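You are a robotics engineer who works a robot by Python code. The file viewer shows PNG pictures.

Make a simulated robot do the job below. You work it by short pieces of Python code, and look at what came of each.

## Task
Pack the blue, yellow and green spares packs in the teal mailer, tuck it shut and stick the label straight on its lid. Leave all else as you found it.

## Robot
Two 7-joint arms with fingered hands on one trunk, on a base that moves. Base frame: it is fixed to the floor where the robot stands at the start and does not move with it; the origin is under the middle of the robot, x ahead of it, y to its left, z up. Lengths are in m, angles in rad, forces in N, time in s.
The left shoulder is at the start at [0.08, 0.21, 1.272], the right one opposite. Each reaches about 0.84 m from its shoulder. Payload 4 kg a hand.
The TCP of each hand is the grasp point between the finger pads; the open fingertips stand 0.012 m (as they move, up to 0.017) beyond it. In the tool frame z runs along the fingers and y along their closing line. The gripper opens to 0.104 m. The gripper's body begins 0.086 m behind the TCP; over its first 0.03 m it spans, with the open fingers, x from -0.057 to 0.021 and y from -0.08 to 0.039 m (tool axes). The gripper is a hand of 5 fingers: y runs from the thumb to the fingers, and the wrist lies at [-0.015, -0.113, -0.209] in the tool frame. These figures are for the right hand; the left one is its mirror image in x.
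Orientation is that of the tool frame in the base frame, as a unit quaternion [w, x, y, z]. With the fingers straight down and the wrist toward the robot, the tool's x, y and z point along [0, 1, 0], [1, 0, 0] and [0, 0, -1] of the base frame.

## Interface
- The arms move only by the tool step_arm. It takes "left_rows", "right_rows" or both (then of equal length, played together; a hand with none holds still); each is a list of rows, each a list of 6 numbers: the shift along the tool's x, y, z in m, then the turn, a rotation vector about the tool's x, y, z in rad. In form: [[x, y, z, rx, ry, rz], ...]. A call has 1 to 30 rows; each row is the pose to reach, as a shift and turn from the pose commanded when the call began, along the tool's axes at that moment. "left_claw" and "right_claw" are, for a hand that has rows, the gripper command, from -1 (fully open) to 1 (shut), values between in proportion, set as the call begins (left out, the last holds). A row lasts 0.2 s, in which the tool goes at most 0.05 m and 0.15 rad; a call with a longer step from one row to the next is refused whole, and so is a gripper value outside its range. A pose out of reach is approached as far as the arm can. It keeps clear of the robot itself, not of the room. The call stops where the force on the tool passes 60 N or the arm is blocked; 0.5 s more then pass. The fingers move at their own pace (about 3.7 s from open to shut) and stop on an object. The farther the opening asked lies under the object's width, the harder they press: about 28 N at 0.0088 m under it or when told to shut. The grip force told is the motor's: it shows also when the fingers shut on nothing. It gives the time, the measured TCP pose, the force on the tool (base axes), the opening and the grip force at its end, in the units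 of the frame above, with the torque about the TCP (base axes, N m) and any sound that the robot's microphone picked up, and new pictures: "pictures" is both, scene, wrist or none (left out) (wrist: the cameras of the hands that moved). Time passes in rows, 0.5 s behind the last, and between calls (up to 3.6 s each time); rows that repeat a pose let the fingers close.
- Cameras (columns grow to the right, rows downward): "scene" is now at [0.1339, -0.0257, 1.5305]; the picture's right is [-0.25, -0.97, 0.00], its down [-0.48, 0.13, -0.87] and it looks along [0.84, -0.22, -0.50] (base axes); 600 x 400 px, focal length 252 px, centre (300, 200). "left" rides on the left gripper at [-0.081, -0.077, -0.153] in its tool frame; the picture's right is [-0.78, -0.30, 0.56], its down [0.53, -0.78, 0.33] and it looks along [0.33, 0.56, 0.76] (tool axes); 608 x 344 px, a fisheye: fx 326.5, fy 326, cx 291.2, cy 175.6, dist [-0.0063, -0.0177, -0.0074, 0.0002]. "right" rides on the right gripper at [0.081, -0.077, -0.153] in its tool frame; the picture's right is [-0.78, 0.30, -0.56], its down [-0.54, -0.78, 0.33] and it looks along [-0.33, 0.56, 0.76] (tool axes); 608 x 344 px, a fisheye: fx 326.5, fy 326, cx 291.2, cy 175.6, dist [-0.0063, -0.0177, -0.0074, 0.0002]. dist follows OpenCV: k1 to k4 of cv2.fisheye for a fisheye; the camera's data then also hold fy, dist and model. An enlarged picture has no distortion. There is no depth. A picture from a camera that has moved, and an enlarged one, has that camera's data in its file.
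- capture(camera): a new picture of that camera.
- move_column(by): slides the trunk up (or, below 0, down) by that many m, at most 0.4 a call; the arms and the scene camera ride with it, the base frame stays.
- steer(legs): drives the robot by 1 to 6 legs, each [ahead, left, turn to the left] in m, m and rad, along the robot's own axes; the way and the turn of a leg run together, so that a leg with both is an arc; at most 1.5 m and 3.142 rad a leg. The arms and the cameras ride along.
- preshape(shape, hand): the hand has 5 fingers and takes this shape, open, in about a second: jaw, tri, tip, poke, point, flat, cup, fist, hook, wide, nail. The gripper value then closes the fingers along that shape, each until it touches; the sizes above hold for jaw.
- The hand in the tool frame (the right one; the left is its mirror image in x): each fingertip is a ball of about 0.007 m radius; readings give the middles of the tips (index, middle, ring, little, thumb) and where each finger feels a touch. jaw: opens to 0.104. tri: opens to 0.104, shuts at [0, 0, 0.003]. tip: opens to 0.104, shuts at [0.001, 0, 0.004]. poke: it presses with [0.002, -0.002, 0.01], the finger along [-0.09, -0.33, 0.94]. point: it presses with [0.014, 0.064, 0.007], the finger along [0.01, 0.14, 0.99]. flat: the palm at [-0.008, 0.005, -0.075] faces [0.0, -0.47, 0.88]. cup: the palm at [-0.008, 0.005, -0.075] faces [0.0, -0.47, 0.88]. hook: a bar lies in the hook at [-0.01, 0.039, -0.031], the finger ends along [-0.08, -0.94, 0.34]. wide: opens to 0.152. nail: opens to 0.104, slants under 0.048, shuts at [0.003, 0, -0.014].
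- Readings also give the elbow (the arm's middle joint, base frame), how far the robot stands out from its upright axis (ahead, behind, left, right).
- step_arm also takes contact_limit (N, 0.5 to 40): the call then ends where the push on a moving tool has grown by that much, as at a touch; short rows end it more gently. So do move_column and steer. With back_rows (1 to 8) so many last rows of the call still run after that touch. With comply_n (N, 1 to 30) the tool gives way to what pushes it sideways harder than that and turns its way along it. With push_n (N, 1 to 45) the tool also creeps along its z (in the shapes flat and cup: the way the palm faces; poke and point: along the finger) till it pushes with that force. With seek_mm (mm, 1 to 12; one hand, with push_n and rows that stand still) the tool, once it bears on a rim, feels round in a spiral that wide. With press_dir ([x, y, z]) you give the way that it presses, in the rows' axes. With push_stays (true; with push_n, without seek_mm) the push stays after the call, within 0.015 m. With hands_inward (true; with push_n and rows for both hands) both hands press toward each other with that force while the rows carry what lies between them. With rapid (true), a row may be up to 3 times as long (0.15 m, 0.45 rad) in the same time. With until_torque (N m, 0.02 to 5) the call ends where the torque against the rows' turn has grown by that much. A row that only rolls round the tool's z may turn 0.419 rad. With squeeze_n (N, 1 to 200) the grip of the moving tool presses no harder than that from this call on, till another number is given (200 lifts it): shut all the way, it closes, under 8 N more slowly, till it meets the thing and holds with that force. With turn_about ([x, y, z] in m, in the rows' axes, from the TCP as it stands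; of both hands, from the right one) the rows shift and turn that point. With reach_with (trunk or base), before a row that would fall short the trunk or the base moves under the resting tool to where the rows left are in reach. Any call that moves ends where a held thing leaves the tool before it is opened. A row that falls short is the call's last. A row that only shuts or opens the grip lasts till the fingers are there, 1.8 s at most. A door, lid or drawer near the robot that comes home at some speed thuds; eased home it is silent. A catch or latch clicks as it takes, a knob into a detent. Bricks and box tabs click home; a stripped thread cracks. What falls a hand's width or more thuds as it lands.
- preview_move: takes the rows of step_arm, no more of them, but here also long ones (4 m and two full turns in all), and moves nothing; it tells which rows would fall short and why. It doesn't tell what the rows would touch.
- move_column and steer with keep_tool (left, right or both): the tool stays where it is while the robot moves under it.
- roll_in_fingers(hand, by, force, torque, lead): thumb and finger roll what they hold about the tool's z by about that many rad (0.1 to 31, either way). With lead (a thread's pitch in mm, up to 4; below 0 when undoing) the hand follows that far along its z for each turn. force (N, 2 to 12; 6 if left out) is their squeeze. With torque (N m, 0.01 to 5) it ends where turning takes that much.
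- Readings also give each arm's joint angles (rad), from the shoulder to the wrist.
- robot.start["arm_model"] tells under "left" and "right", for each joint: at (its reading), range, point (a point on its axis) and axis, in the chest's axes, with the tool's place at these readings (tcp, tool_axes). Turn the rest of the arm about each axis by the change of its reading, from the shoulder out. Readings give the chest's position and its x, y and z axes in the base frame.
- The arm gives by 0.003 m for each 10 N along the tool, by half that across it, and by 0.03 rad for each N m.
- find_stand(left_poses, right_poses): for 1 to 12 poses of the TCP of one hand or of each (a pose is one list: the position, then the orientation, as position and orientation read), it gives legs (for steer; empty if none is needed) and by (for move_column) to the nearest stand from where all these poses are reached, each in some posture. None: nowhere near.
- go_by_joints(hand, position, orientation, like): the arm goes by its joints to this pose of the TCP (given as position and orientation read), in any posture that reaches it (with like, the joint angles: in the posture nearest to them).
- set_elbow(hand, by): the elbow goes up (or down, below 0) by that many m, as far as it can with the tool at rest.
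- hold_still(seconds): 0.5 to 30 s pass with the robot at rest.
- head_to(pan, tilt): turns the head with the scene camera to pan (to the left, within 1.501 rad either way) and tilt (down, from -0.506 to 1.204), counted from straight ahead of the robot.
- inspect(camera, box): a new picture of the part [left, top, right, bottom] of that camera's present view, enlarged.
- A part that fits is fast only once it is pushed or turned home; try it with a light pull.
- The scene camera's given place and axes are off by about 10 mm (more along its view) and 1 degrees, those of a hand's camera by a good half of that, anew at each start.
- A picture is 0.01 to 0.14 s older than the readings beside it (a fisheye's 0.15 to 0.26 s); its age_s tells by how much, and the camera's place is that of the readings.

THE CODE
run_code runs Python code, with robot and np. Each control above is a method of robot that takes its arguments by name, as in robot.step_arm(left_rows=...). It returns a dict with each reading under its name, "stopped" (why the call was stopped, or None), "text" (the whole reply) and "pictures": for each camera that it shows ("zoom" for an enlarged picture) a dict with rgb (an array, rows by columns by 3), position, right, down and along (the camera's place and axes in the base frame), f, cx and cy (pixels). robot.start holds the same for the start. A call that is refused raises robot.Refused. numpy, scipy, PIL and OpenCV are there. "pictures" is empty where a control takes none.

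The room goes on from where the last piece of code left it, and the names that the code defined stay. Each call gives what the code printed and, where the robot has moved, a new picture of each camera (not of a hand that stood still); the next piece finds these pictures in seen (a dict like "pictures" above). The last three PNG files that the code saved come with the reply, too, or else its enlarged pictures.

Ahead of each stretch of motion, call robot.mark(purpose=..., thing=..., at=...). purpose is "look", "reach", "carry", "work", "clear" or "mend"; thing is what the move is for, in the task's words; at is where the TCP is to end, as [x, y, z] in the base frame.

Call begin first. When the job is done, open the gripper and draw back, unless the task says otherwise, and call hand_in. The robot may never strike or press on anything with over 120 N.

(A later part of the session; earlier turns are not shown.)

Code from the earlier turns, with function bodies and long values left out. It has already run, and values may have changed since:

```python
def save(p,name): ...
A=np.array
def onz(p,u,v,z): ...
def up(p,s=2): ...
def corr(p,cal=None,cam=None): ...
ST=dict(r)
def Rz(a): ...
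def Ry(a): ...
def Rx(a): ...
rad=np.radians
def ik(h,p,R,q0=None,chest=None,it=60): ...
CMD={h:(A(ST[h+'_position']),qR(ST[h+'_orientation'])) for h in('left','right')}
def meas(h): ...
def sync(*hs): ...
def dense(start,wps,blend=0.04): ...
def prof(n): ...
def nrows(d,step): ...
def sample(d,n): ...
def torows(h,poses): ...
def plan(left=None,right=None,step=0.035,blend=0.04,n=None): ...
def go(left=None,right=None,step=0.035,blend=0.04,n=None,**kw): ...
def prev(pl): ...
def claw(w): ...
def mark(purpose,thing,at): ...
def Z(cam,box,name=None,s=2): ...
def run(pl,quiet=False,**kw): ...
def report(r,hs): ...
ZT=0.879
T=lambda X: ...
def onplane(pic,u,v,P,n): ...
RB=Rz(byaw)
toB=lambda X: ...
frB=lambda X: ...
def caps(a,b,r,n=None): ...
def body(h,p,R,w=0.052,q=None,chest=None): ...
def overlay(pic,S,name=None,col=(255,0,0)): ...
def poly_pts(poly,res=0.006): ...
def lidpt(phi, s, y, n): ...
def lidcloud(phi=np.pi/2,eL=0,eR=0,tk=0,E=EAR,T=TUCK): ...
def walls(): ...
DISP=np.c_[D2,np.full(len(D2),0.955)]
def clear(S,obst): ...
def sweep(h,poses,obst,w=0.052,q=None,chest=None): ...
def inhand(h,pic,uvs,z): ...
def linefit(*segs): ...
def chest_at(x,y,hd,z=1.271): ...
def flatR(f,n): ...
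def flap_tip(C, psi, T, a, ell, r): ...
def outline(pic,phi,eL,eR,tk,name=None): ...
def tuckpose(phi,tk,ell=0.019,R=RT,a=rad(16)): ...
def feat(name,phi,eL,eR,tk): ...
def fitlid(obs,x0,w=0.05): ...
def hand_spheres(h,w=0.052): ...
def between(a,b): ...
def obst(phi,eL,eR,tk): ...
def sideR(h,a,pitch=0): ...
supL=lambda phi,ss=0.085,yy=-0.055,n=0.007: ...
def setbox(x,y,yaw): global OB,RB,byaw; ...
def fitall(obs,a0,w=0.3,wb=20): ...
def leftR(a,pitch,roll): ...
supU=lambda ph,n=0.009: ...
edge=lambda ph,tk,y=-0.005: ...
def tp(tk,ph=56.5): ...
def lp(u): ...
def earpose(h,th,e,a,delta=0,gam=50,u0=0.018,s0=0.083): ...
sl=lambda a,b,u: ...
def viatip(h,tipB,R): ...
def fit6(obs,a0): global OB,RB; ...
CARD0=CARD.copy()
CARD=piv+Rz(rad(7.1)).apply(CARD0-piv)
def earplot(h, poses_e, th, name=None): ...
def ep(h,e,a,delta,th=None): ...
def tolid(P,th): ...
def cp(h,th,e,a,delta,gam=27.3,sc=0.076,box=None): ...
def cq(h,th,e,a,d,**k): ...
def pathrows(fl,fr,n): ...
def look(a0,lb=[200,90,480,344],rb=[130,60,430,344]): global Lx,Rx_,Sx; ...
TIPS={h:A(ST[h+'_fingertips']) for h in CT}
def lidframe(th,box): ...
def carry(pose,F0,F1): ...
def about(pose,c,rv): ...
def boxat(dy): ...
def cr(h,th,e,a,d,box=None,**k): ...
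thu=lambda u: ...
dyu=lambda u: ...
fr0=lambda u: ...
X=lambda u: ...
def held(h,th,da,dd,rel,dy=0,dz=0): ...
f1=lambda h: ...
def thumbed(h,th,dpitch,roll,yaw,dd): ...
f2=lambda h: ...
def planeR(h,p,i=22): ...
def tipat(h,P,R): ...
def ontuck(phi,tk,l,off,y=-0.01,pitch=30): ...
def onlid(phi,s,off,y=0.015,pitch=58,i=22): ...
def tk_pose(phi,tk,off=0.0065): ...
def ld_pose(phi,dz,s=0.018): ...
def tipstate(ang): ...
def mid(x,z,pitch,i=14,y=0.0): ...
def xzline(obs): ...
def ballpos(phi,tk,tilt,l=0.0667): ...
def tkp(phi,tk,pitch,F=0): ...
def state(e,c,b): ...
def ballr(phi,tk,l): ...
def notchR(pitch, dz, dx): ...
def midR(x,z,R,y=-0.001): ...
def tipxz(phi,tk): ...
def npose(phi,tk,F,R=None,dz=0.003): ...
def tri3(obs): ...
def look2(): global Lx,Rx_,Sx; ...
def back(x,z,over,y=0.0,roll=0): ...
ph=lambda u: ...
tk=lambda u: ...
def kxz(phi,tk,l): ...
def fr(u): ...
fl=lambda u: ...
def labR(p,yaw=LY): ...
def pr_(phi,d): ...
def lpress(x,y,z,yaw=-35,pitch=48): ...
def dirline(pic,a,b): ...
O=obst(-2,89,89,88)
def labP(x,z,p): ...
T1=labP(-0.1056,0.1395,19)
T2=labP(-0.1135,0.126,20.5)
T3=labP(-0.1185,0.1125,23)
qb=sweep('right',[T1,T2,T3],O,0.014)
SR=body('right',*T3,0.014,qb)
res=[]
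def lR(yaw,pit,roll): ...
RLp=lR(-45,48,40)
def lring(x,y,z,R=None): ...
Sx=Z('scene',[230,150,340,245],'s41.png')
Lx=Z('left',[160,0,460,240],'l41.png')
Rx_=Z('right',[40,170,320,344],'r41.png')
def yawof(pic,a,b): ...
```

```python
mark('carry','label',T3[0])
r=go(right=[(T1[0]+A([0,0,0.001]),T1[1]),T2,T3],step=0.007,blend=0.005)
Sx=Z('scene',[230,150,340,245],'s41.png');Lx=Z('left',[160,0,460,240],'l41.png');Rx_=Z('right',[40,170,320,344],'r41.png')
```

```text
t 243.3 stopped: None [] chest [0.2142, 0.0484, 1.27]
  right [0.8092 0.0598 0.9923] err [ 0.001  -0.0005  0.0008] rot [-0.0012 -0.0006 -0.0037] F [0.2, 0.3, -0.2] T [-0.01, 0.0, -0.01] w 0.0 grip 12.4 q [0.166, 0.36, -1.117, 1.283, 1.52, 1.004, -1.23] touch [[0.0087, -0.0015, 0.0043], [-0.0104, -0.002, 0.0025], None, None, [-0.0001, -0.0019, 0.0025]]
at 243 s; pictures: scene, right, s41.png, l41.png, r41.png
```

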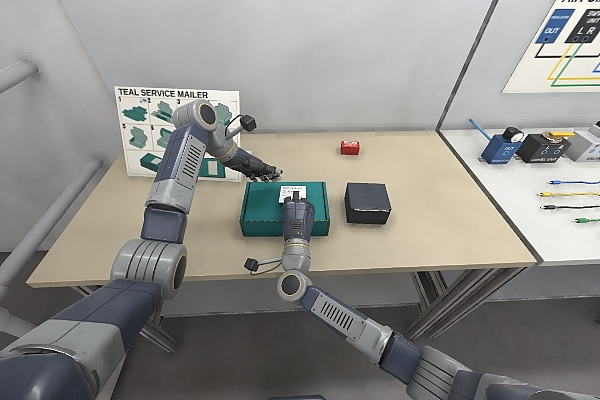

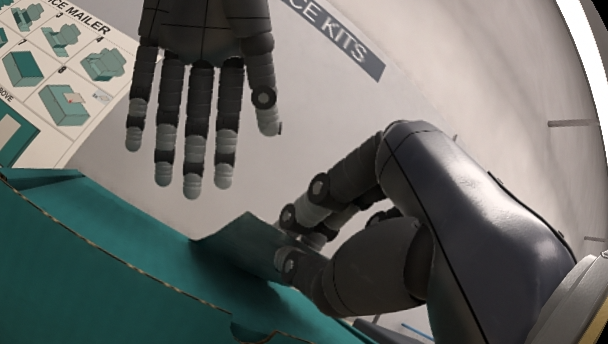

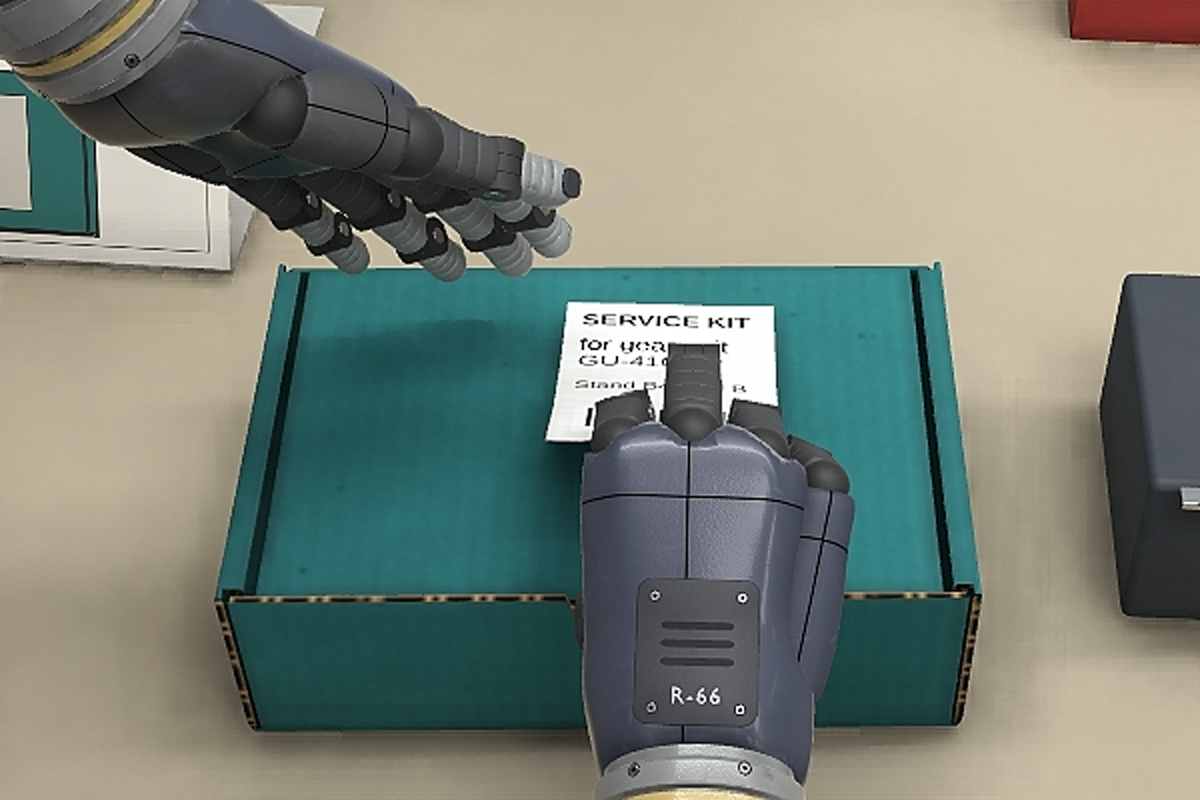

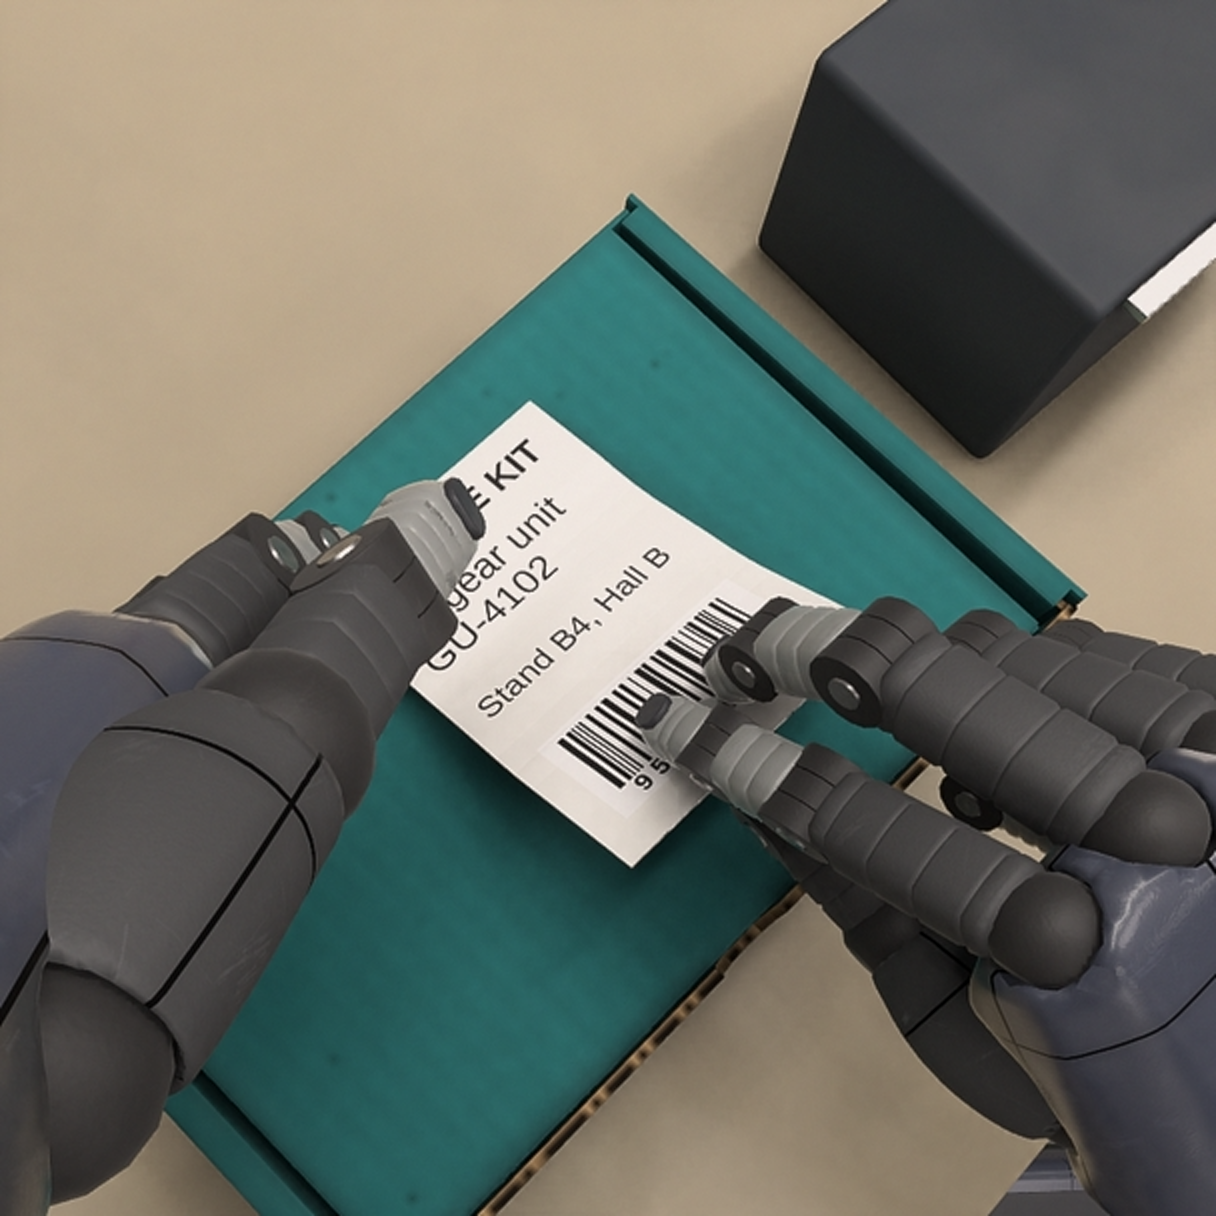

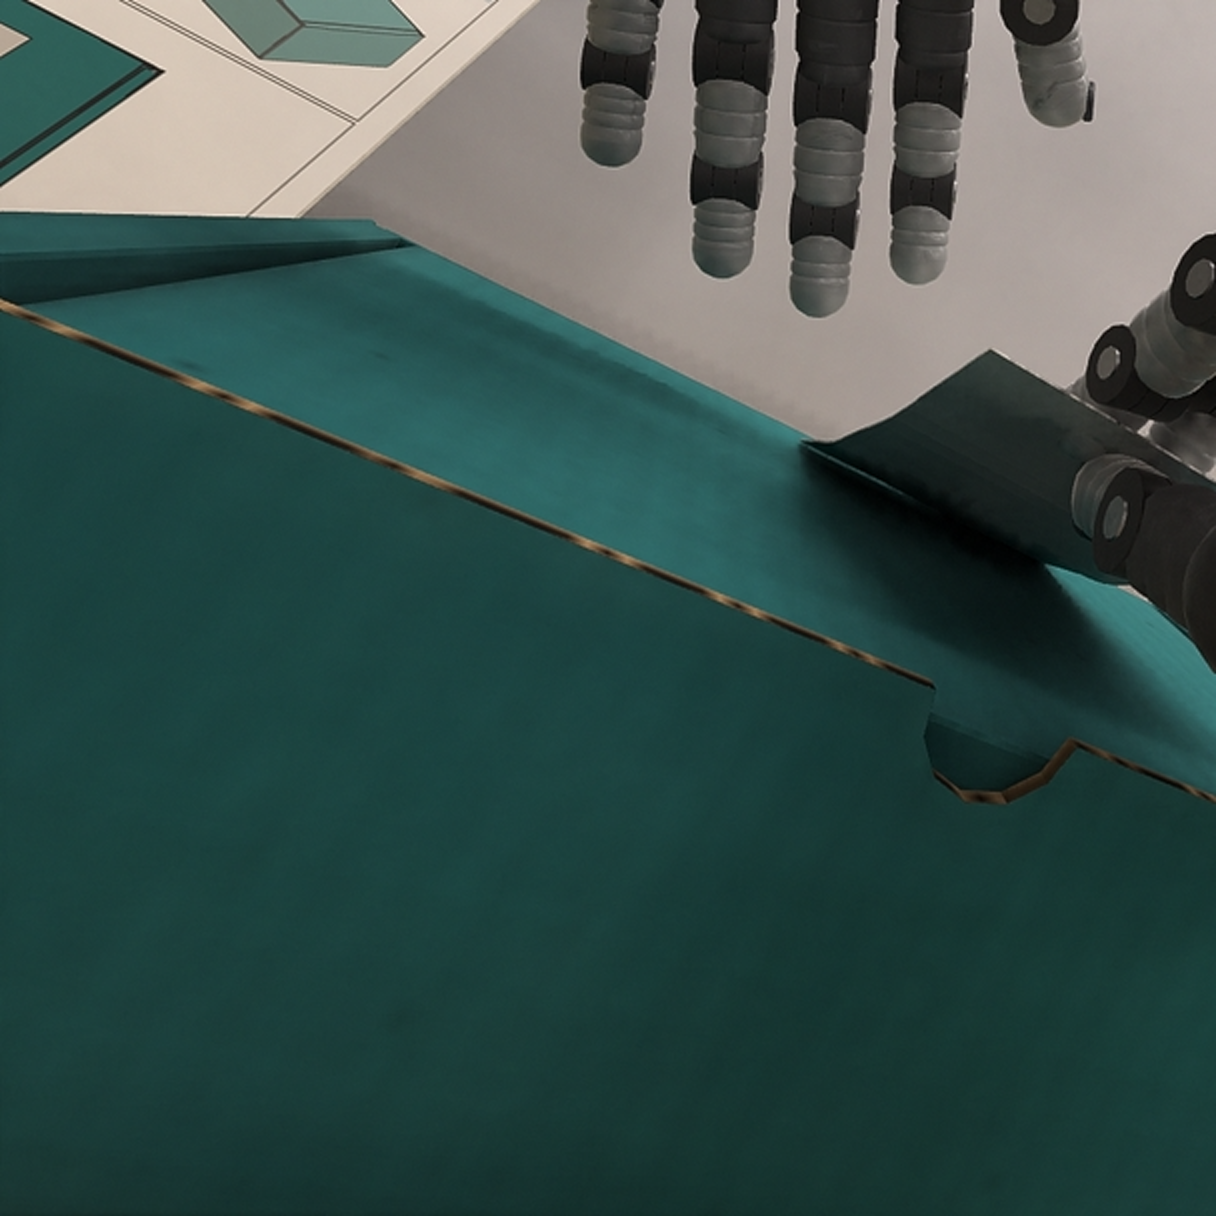

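```python
from scipy.ndimage import map_coordinates
def edgefit(pic,a,b,w=7):
    a,b=A(a,float),A(b,float);t=(b-a)/np.linalg.norm(b-a);n=A([-t[1],t[0]]);im=pic['rgb'][...,0].astype(float);P=[]
    s=np.arange(-w,w+.01,.25)
    for u in np.linspace(0,1,60):
        c=a+(b-a)*u;X_=c+s[:,None]*n;v=map_coordinates(im,[X_[:,1],X_[:,0]],order=1);g=np.abs(np.gradient(v))**3;P.append(c+n*(g@s/g.sum()))
    P=A(P);m=P.mean(0);d=np.linalg.svd(P-m)[2][0];L=np.linalg.norm(b-a)/2;return m-d*L,m+d*L
print('S label',yawof(Sx,*edgefit(Sx,(572,302),(770,306))),'hinge',yawof(Sx,*edgefit(Sx,(545,268),(905,267))))
print('L label',yawof(Lx,*edgefit(Lx,(527,404),(444,475))),'hinge',yawof(Lx,*edgefit(Lx,(612,222),(290,508))),'near',yawof(Lx,*edgefit(Lx,(636,863),(700,802))))
for nm,o in dict(farR=[(Lx,530,401),(Sx,774,306)],farL=[(Sx,567,302),(Rx_,803,441)],nearL=[(Lx,632,867),(Rx_,991,350),(Sx,545,441)]).items():
    x,e=tri3(o);print(nm,toB(x),e)
print(toB(onz(corr(Sx),567,302,ZT+0.079)),toB(onz(corr(Sx),774,306,ZT+0.079)),toB(onz(corr(Sx),545,441,ZT+0.116)),toB(onz(corr(Sx),700,268,ZT+0.0795)))
S47=Z('scene',[268,176,318,208],'s47.png');R47=Z('right',[175,215,275,295],'r47.png')
```

```text
S label -2.28 hinge 0.12
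L label -0.75 hinge -0.11 near -1.34
farR [-0.02   -0.0614  0.0758] [0.0006, 0.0006]
farL [-0.0209  0.0145  0.078 ] [0.0011, 0.0011]
nearL [-0.1247  0.0155  0.116 ] [0.0006, 0.0011, 0.0012]
[-0.0214  0.0155  0.079 ] [-0.024  -0.0608  0.079 ] [-0.1252  0.0167  0.116 ] [-0.0038 -0.0336  0.0795]
at 243 s; pictures: s47.png, r47.png
```

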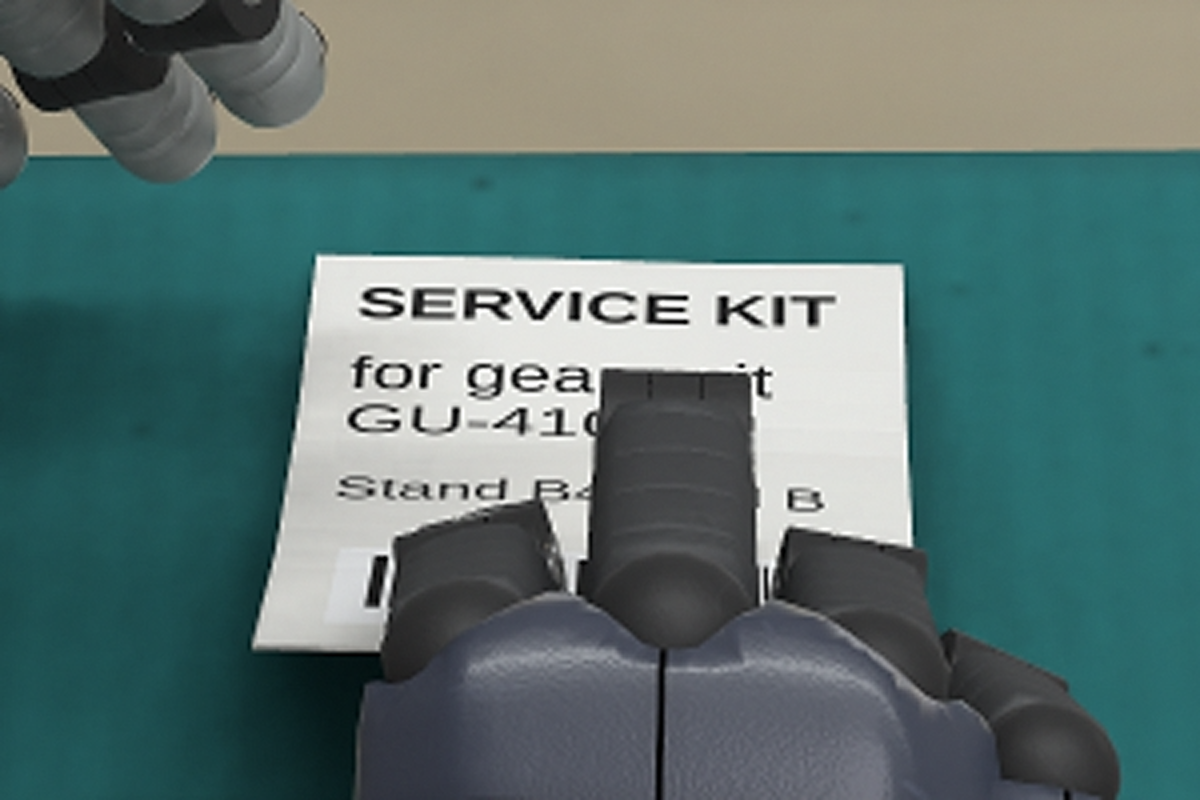

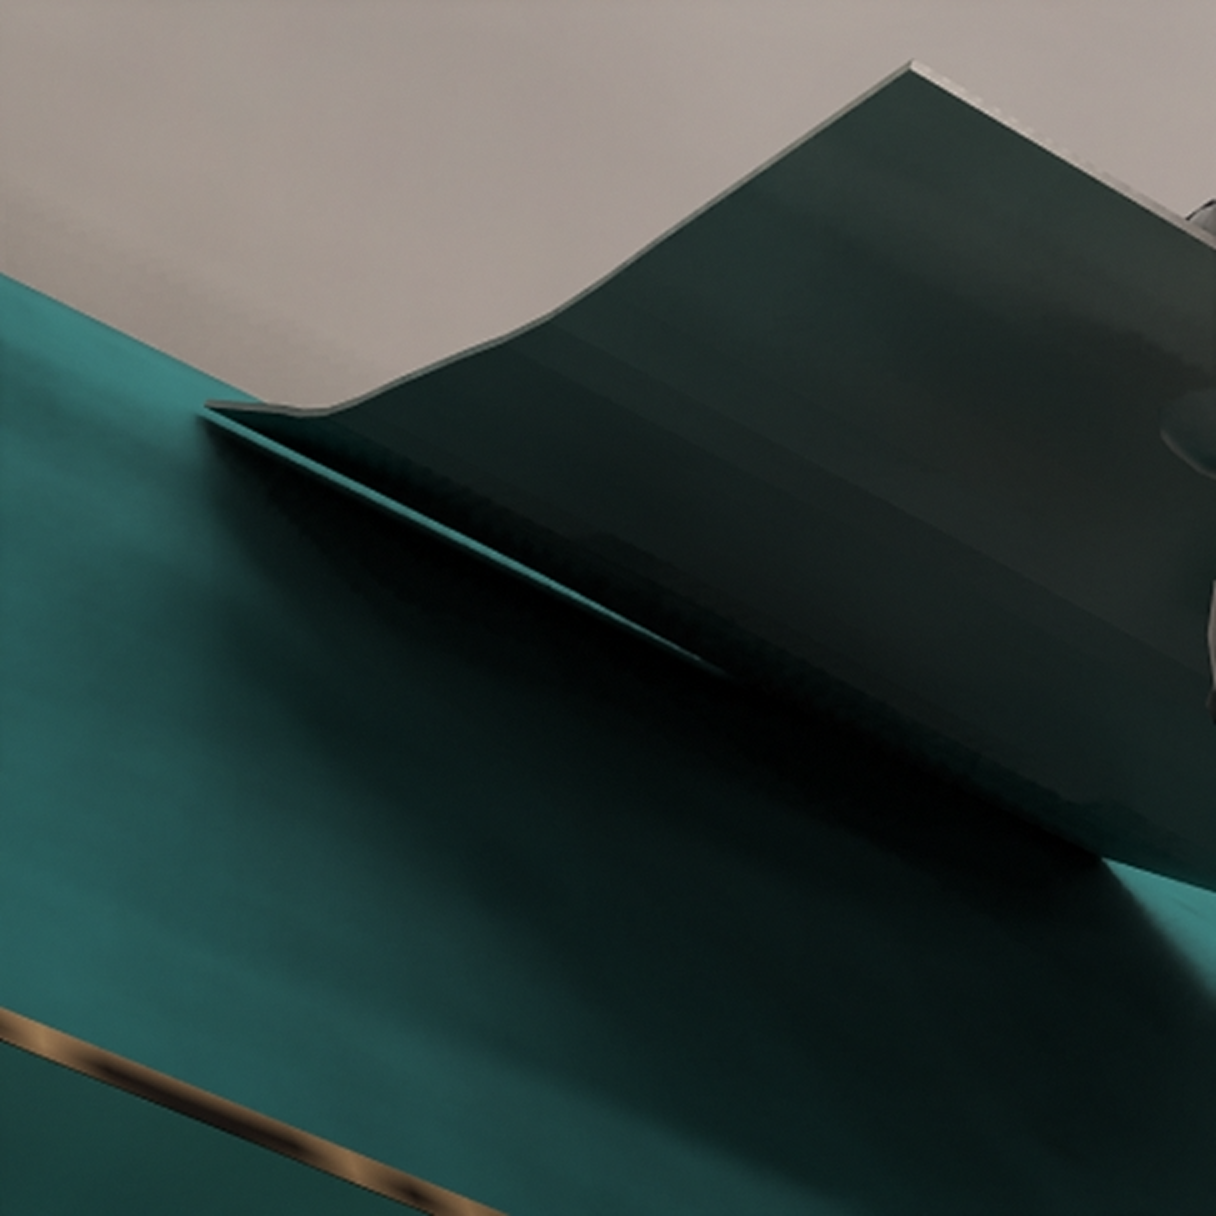

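```python
p,R=CMD['right'];P=(p+A([-0.0015,0.001,-0.002]),Rz(rad(0.9))*Rx(rad(-1.2))*R)
pll=plan(left=[lring(-0.033,-0.006,0.102),lring(-0.033,-0.006,0.087)],step=0.016,blend=0.012)['left']+[lring(-0.033,-0.006,z) for z in(0.083,0.079,0.076,0.074)]
plr=plan(right=[P],n=3)['right'];plr+=[P]*(len(pll)-3)
print(toB(pll[-1][0]+pll[-1][1].apply(TIPS['left'])))
mark('work','label',pll[-1][0])
r=run({'left':pll,'right':plr})
p,R=meas('left');print(toB(p+R.apply(A(ST['left_fingertips']))))
S47=Z('scene',[258,170,328,216],'s47.png');R47=Z('right',[155,195,295,305],'r47.png');Lx=Z('left',[160,0,460,240],'l41.png')
```

```text
[[-0.0419 -0.0449  0.0953]
 [-0.0322 -0.0292  0.0771]
 [-0.033  -0.006   0.074 ]
 [-0.0419  0.025   0.082 ]
 [-0.0684 -0.0477  0.1409]]
t 246.1 stopped: None [] chest [0.213, 0.0485, 1.2689]
  left [0.7949 0.0803 0.9917] err [-0.0001  0.0019  0.0032] rot [-0.0023 -0.0221  0.0023] F [-3.7, 1.5, 8.1] T [0.03, -0.8, 0.11] w 0.0961 grip 0.0 q [-0.052, 1.037, -0.257, 0.833, 0.667, -1.634, 0.099] touch [None, [0.0139, 0.1083, -0.0151], [0.0345, 0.1036, -0.0231], None, None]
  right [0.8081 0.0613 0.9894] err [ 0.0014 -0.     -0.0001] rot [-0.0026  0.0006 -0.0036] F [1.9, -0.5, -1.0] T [-0.02, -0.02, 0.01] w 0.0 grip 11.8 q [0.182, 0.354, -1.124, 1.285, 1.506, 0.979, -1.241] touch [[0.0095, -0.002, 0.0032], [-0.0091, -0.0018, 0.004], None, None, [-0.0016, -0.0039, 0.0028]]
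[[-0.0416 -0.0428  0.1006]
 [-0.0321 -0.029   0.0829]
 [-0.0308 -0.0053  0.0808]
 [-0.0391  0.0272  0.0885]
 [-0.0691 -0.0464  0.1463]]
at 246 s; pictures: scene, right, left, s47.png, r47.png, l41.png
```

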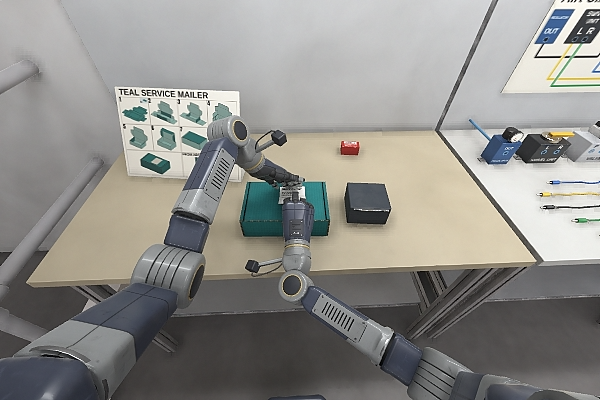

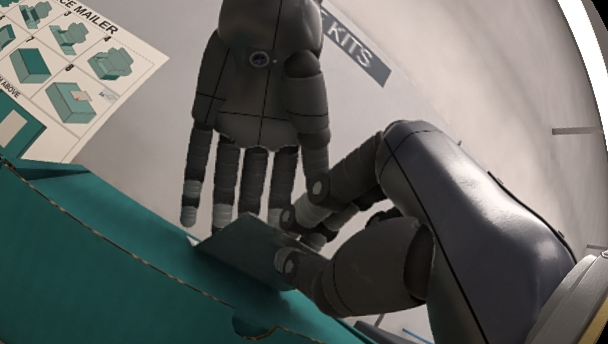

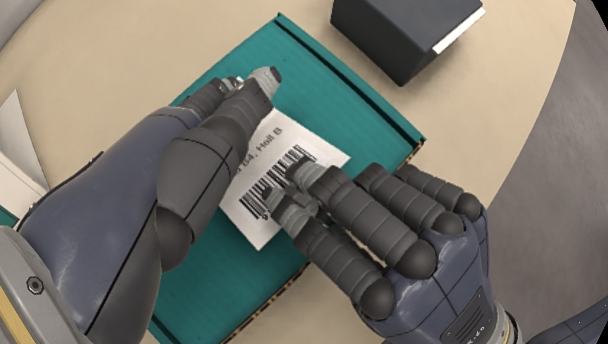

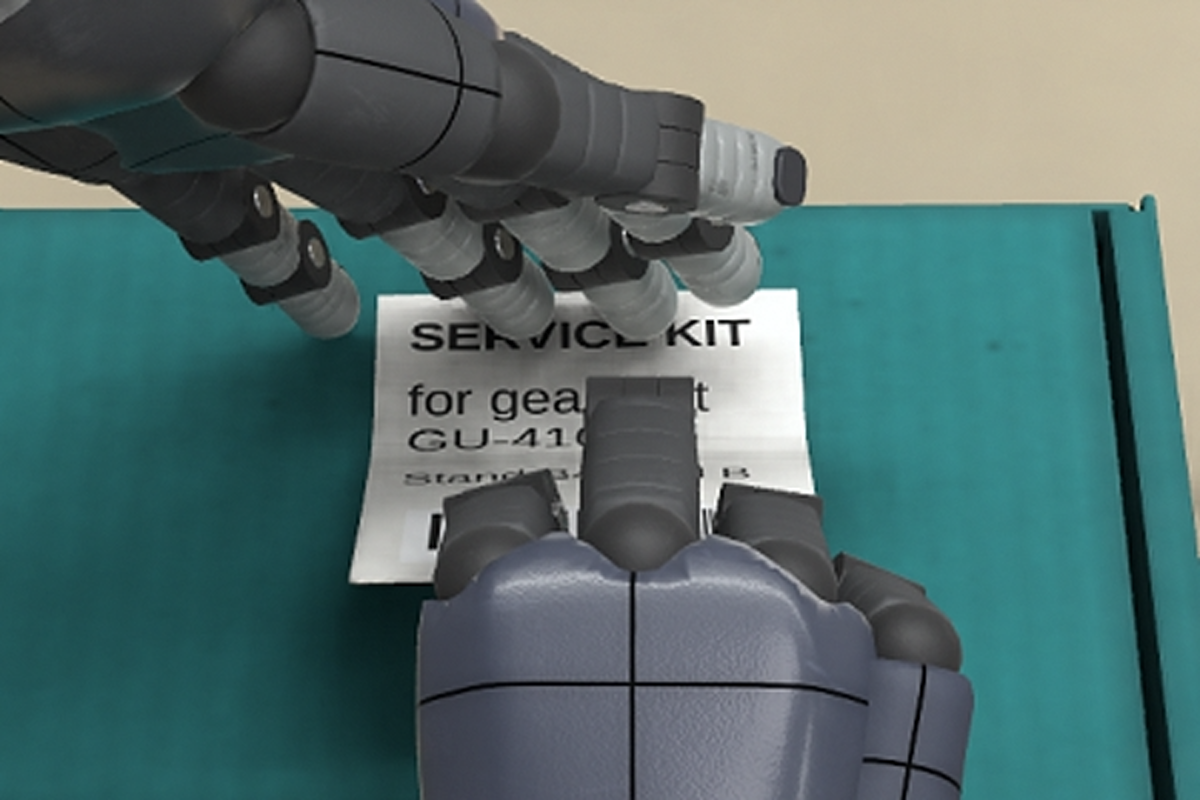

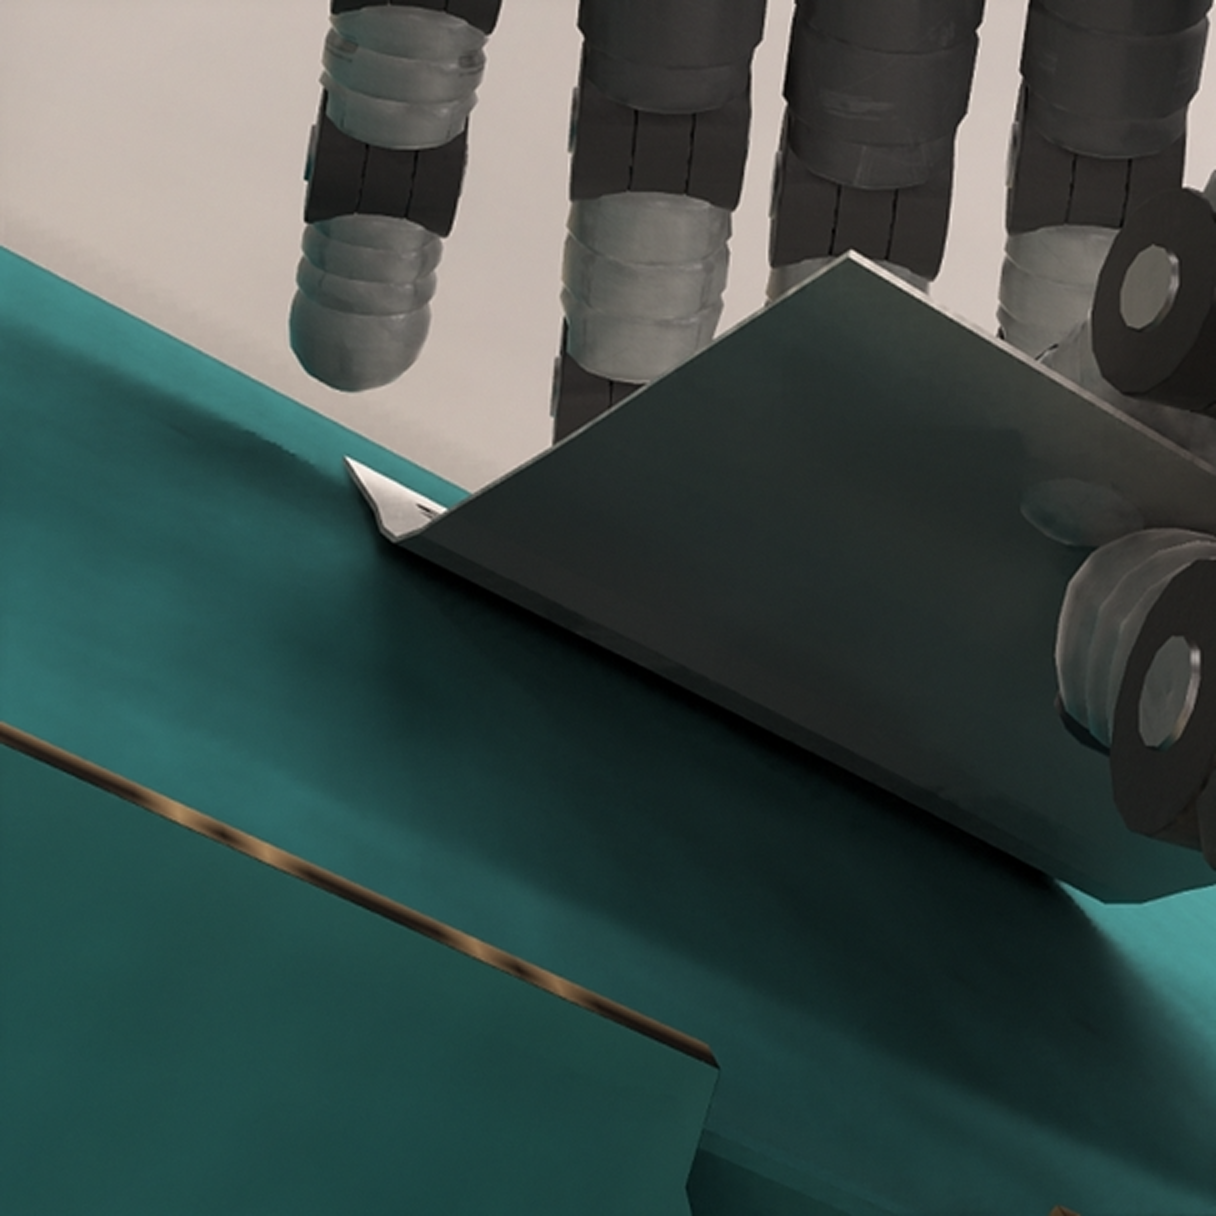

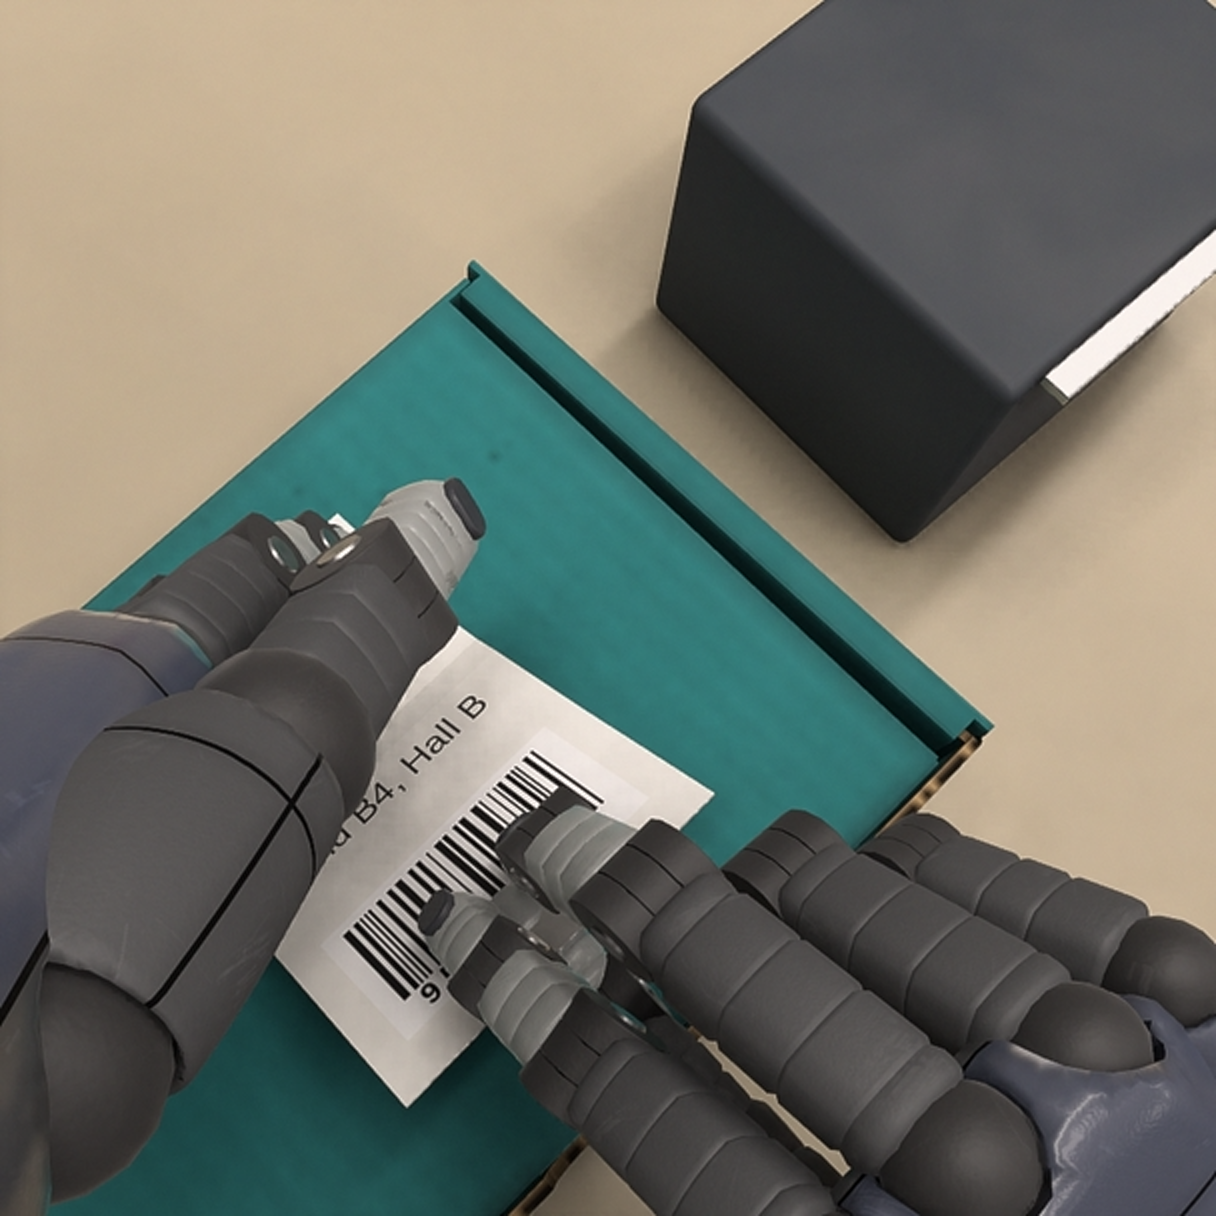

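```python
print(CMD)
print(ST.get('text'))
p=Z('scene',[230,150,340,245],'a.png')
```

```text
{'left': (array([0.795 , 0.0784, 0.9885]), Rotation.from_matrix(array([[ 0.2062,  0.8201, -0.5338],
                            [ 0.8789, -0.395 , -0.2673],
                            [-0.4301, -0.4141, -0.8022]]))), 'right': (array([0.8067, 0.0613, 0.9895]), Rotation.from_matrix(array([[ 0.0046,  0.3905,  0.9206],
                            [ 1.    , -0.0092, -0.0011],
                            [ 0.008 ,  0.9205, -0.3906]])))}
t: 246.1
left_position: [0.7949, 0.0803, 0.9917]
left_orientation: [-0.04, 0.778, 0.549, -0.303]
left_ft_force: [-3.7, 1.5, 8.1]
left_wrist_torque: [0.03, -0.8, 0.11]
left_gripper_width: 0.0961
left_finger_force: 0.0
left_shape: flat
left_fingertips: [[-0.0123, 0.0961, -0.0253], [0.0095, 0.1056, -0.0196], [0.0314, 0.0982, -0.025], [0.0549, 0.0755, -0.0358], [-0.0408, 0.0566, -0.0473]]
left_touch: [-, [0.0139, 0.1083, -0.0151], [0.0345, 0.1036, -0.0231], -, -]
left_joint angles: [-0.052, 1.037, -0.257, 0.833, 0.667, -1.634, 0.099]
left_elbow: [0.5322, 0.2583, 1.0987]
right_position: [0.8081, 0.0613, 0.9894]
right_orientation: [0.39, 0.593, 0.586, 0.39]
right_ft_force: [1.9, -0.5, -1.0]
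right_wrist_torque: [-0.02, -0.02, 0.01]
right_gripper_width: 0.0
right_finger_force: 11.8
right_shape: tri
right_fingertips: [[0.009, 0.0022, 0.0038], [-0.0092, 0.0026, 0.0035], [-0.0249, -0.0042, -0.0648], [-0.0367, -0.0054, -0.0706], [-0.001, -0.008, 0.0019]]
right_touch: [[0.0095, -0.002, 0.0032], [-0.0091, -0.0018, 0.004], -, -, [-0.0016, -0.0039, 0.0028]]
right_joint angles: [0.182, 0.354, -1.124, 1.285, 1.506, 0.979, -1.241]
right_elbow: [0.3864, -0.1905, 0.9867]
left joints allow a turn about the tool's z of: [0.698, -1.222]
right joints allow a turn about the tool's z of: [4.538, -0.698]
trunk travel left (down, up): [-0.645, 0.195]
robot x, y, heading: [0.2111, 0.0472, 0.03]
stands out: [0.694, 0.27, 0.278, 0.318]
chest position: [0.213, 0.0485, 1.2689]
chest axes: [[0.9996, 0.0289, -0.0019], [-0.0289, 0.9996, -0.0001], [0.0019, 0.0002, 1.0]]
head pan, tilt: [-0.051, 0.799]
at 246 s; pictures: a.png
```

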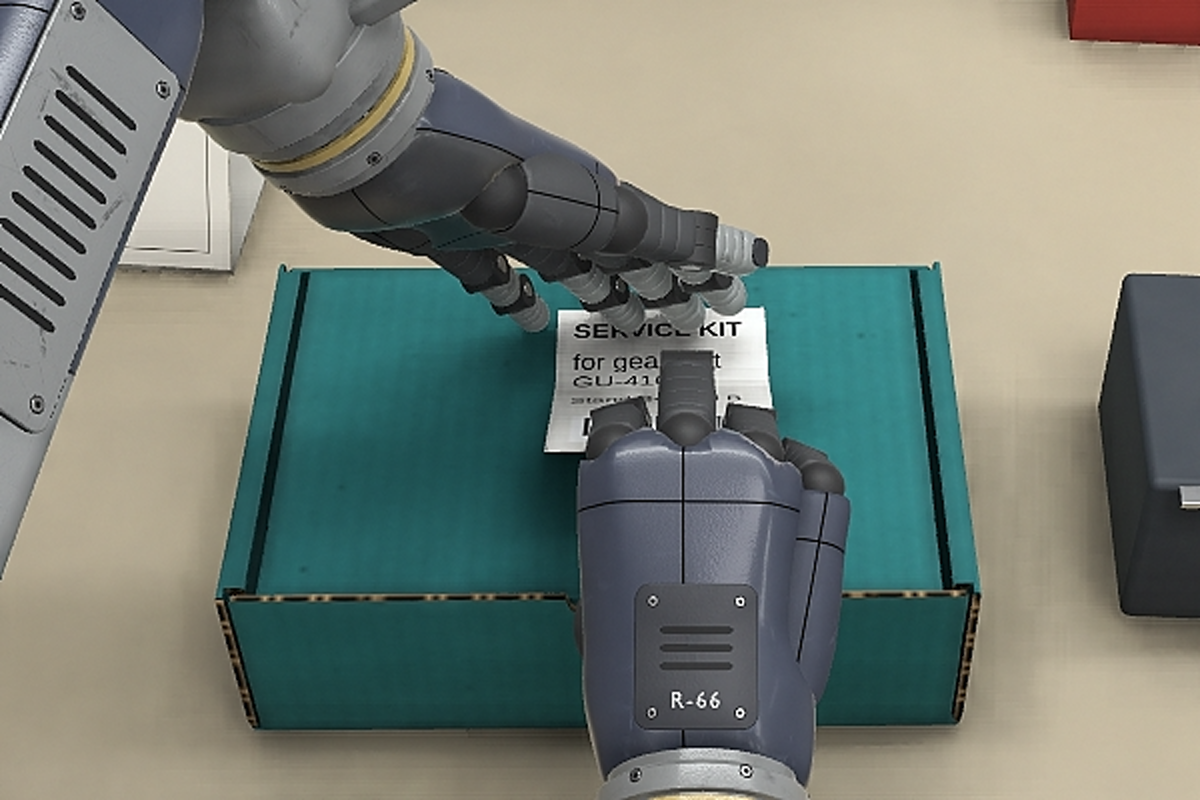

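```python
for c in('left','right'):
    r=robot.capture(camera=c);p=r['pictures'][c];save(up(p,2),c+'.png')
print(CARD,CARD0,DISP)
```

```text
[[1.0087 0.2472 0.8805]
 [1.0095 0.256  0.8805]
 [1.0103 0.2647 0.8805]
 ...
 [1.1952 0.6421 1.1437]
 [1.1961 0.6509 1.1436]
 [1.1969 0.6596 1.1436]] [[0.9563 0.2555 0.8805]
 [0.9583 0.264  0.8805]
 [0.9602 0.2726 0.8805]
 ...
 [1.1903 0.6243 1.1437]
 [1.1922 0.6328 1.1436]
 [1.1941 0.6414 1.1436]] [[ 0.817  -0.225   0.955 ]
 [ 0.817  -0.219   0.955 ]
 [ 0.817  -0.213   0.955 ]
 ...
 [ 0.891  -0.1319  0.955 ]
 [ 0.8941 -0.1321  0.955 ]
 [ 0.8972 -0.1323  0.955 ]]
at 246 s; pictures: left.png, right.png
```

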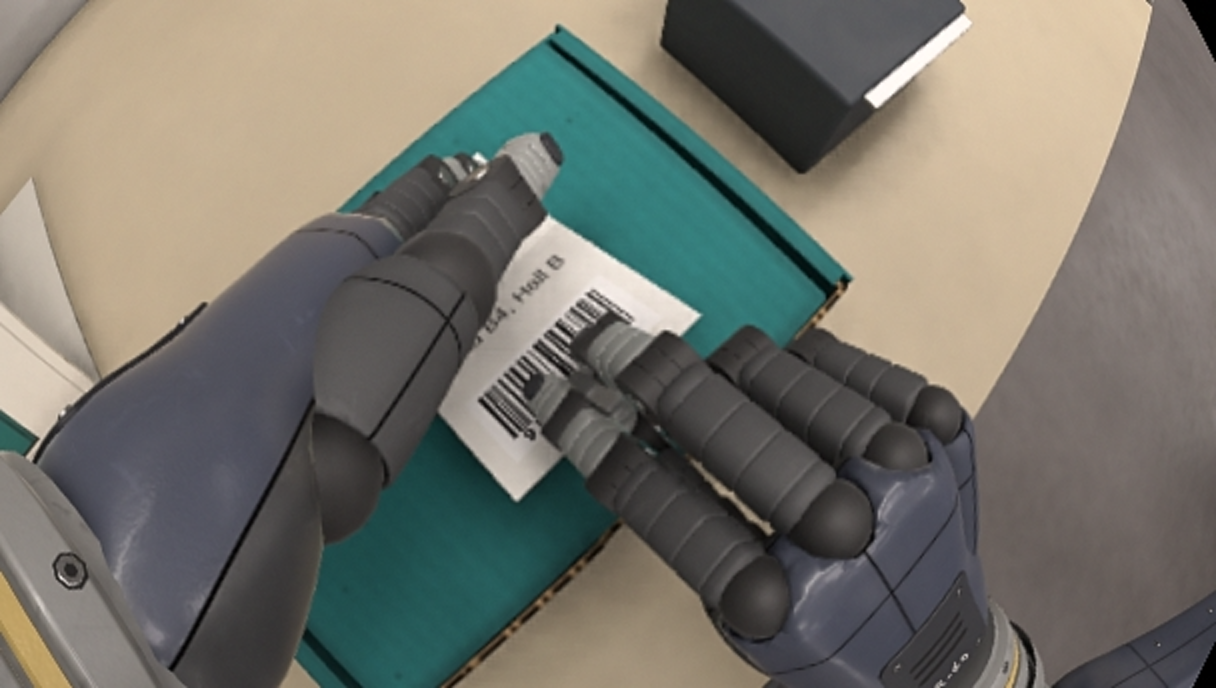

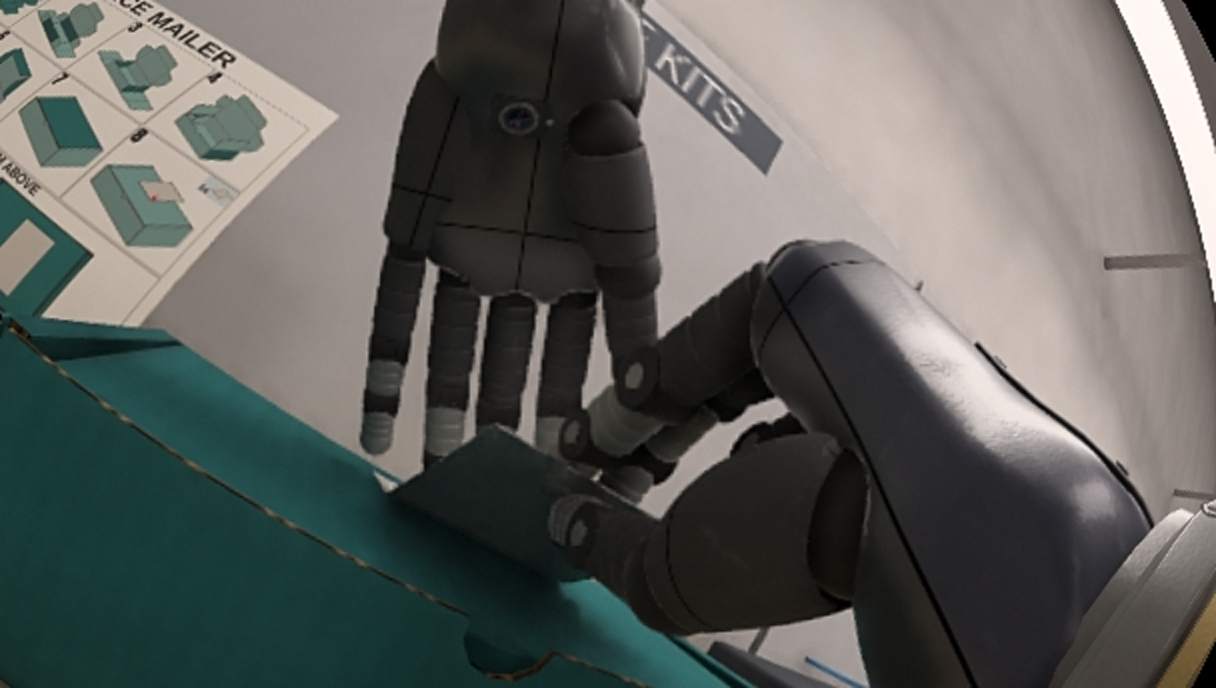

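```python
p0,R0=CMD['right']
pe=p0+A([-0.075,0,0.008])
mark('clear','label',pe)
rows=[(p0+A([0.0005,0,0.0005]),R0),(p0+A([0.0,0,0.001]),R0),(p0+A([-0.003,0,0.002]),R0),(p0+A([-0.012,0,0.003]),R0),(p0+A([-0.028,0,0.004]),R0),(p0+A([-0.05,0,0.006]),R0),(pe,R0)]
r=run({'right':rows},right_claw=claw(0.015))
print(r['right_touch'],r['left_ft_force'],r['left_touch'])
p=Z('scene',[230,150,340,245],'a.png')
```

```text
t 248.9 stopped: None [] chest [0.2125, 0.0484, 1.2689]
  right [0.7328 0.0615 0.9982] err [0.0011 0.0002 0.0007] rot [-0.0006  0.0026 -0.004 ] F [-0.7, 1.0, 0.3] T [0.02, 0.0, -0.02] w 0.0156 grip 0.0 q [0.344, 0.045, -1.169, 1.506, 1.262, 0.902, -1.304] touch [None, None, None, None, [-0.0006, -0.0114, 0.0026]]
[None, None, None, None, [-0.0006, -0.0114, 0.0026]] [-0.8, -0.7, 7.4] [None, None, [0.0369, 0.104, -0.0225], None, None]
at 249 s; pictures: scene, right, a.png
```

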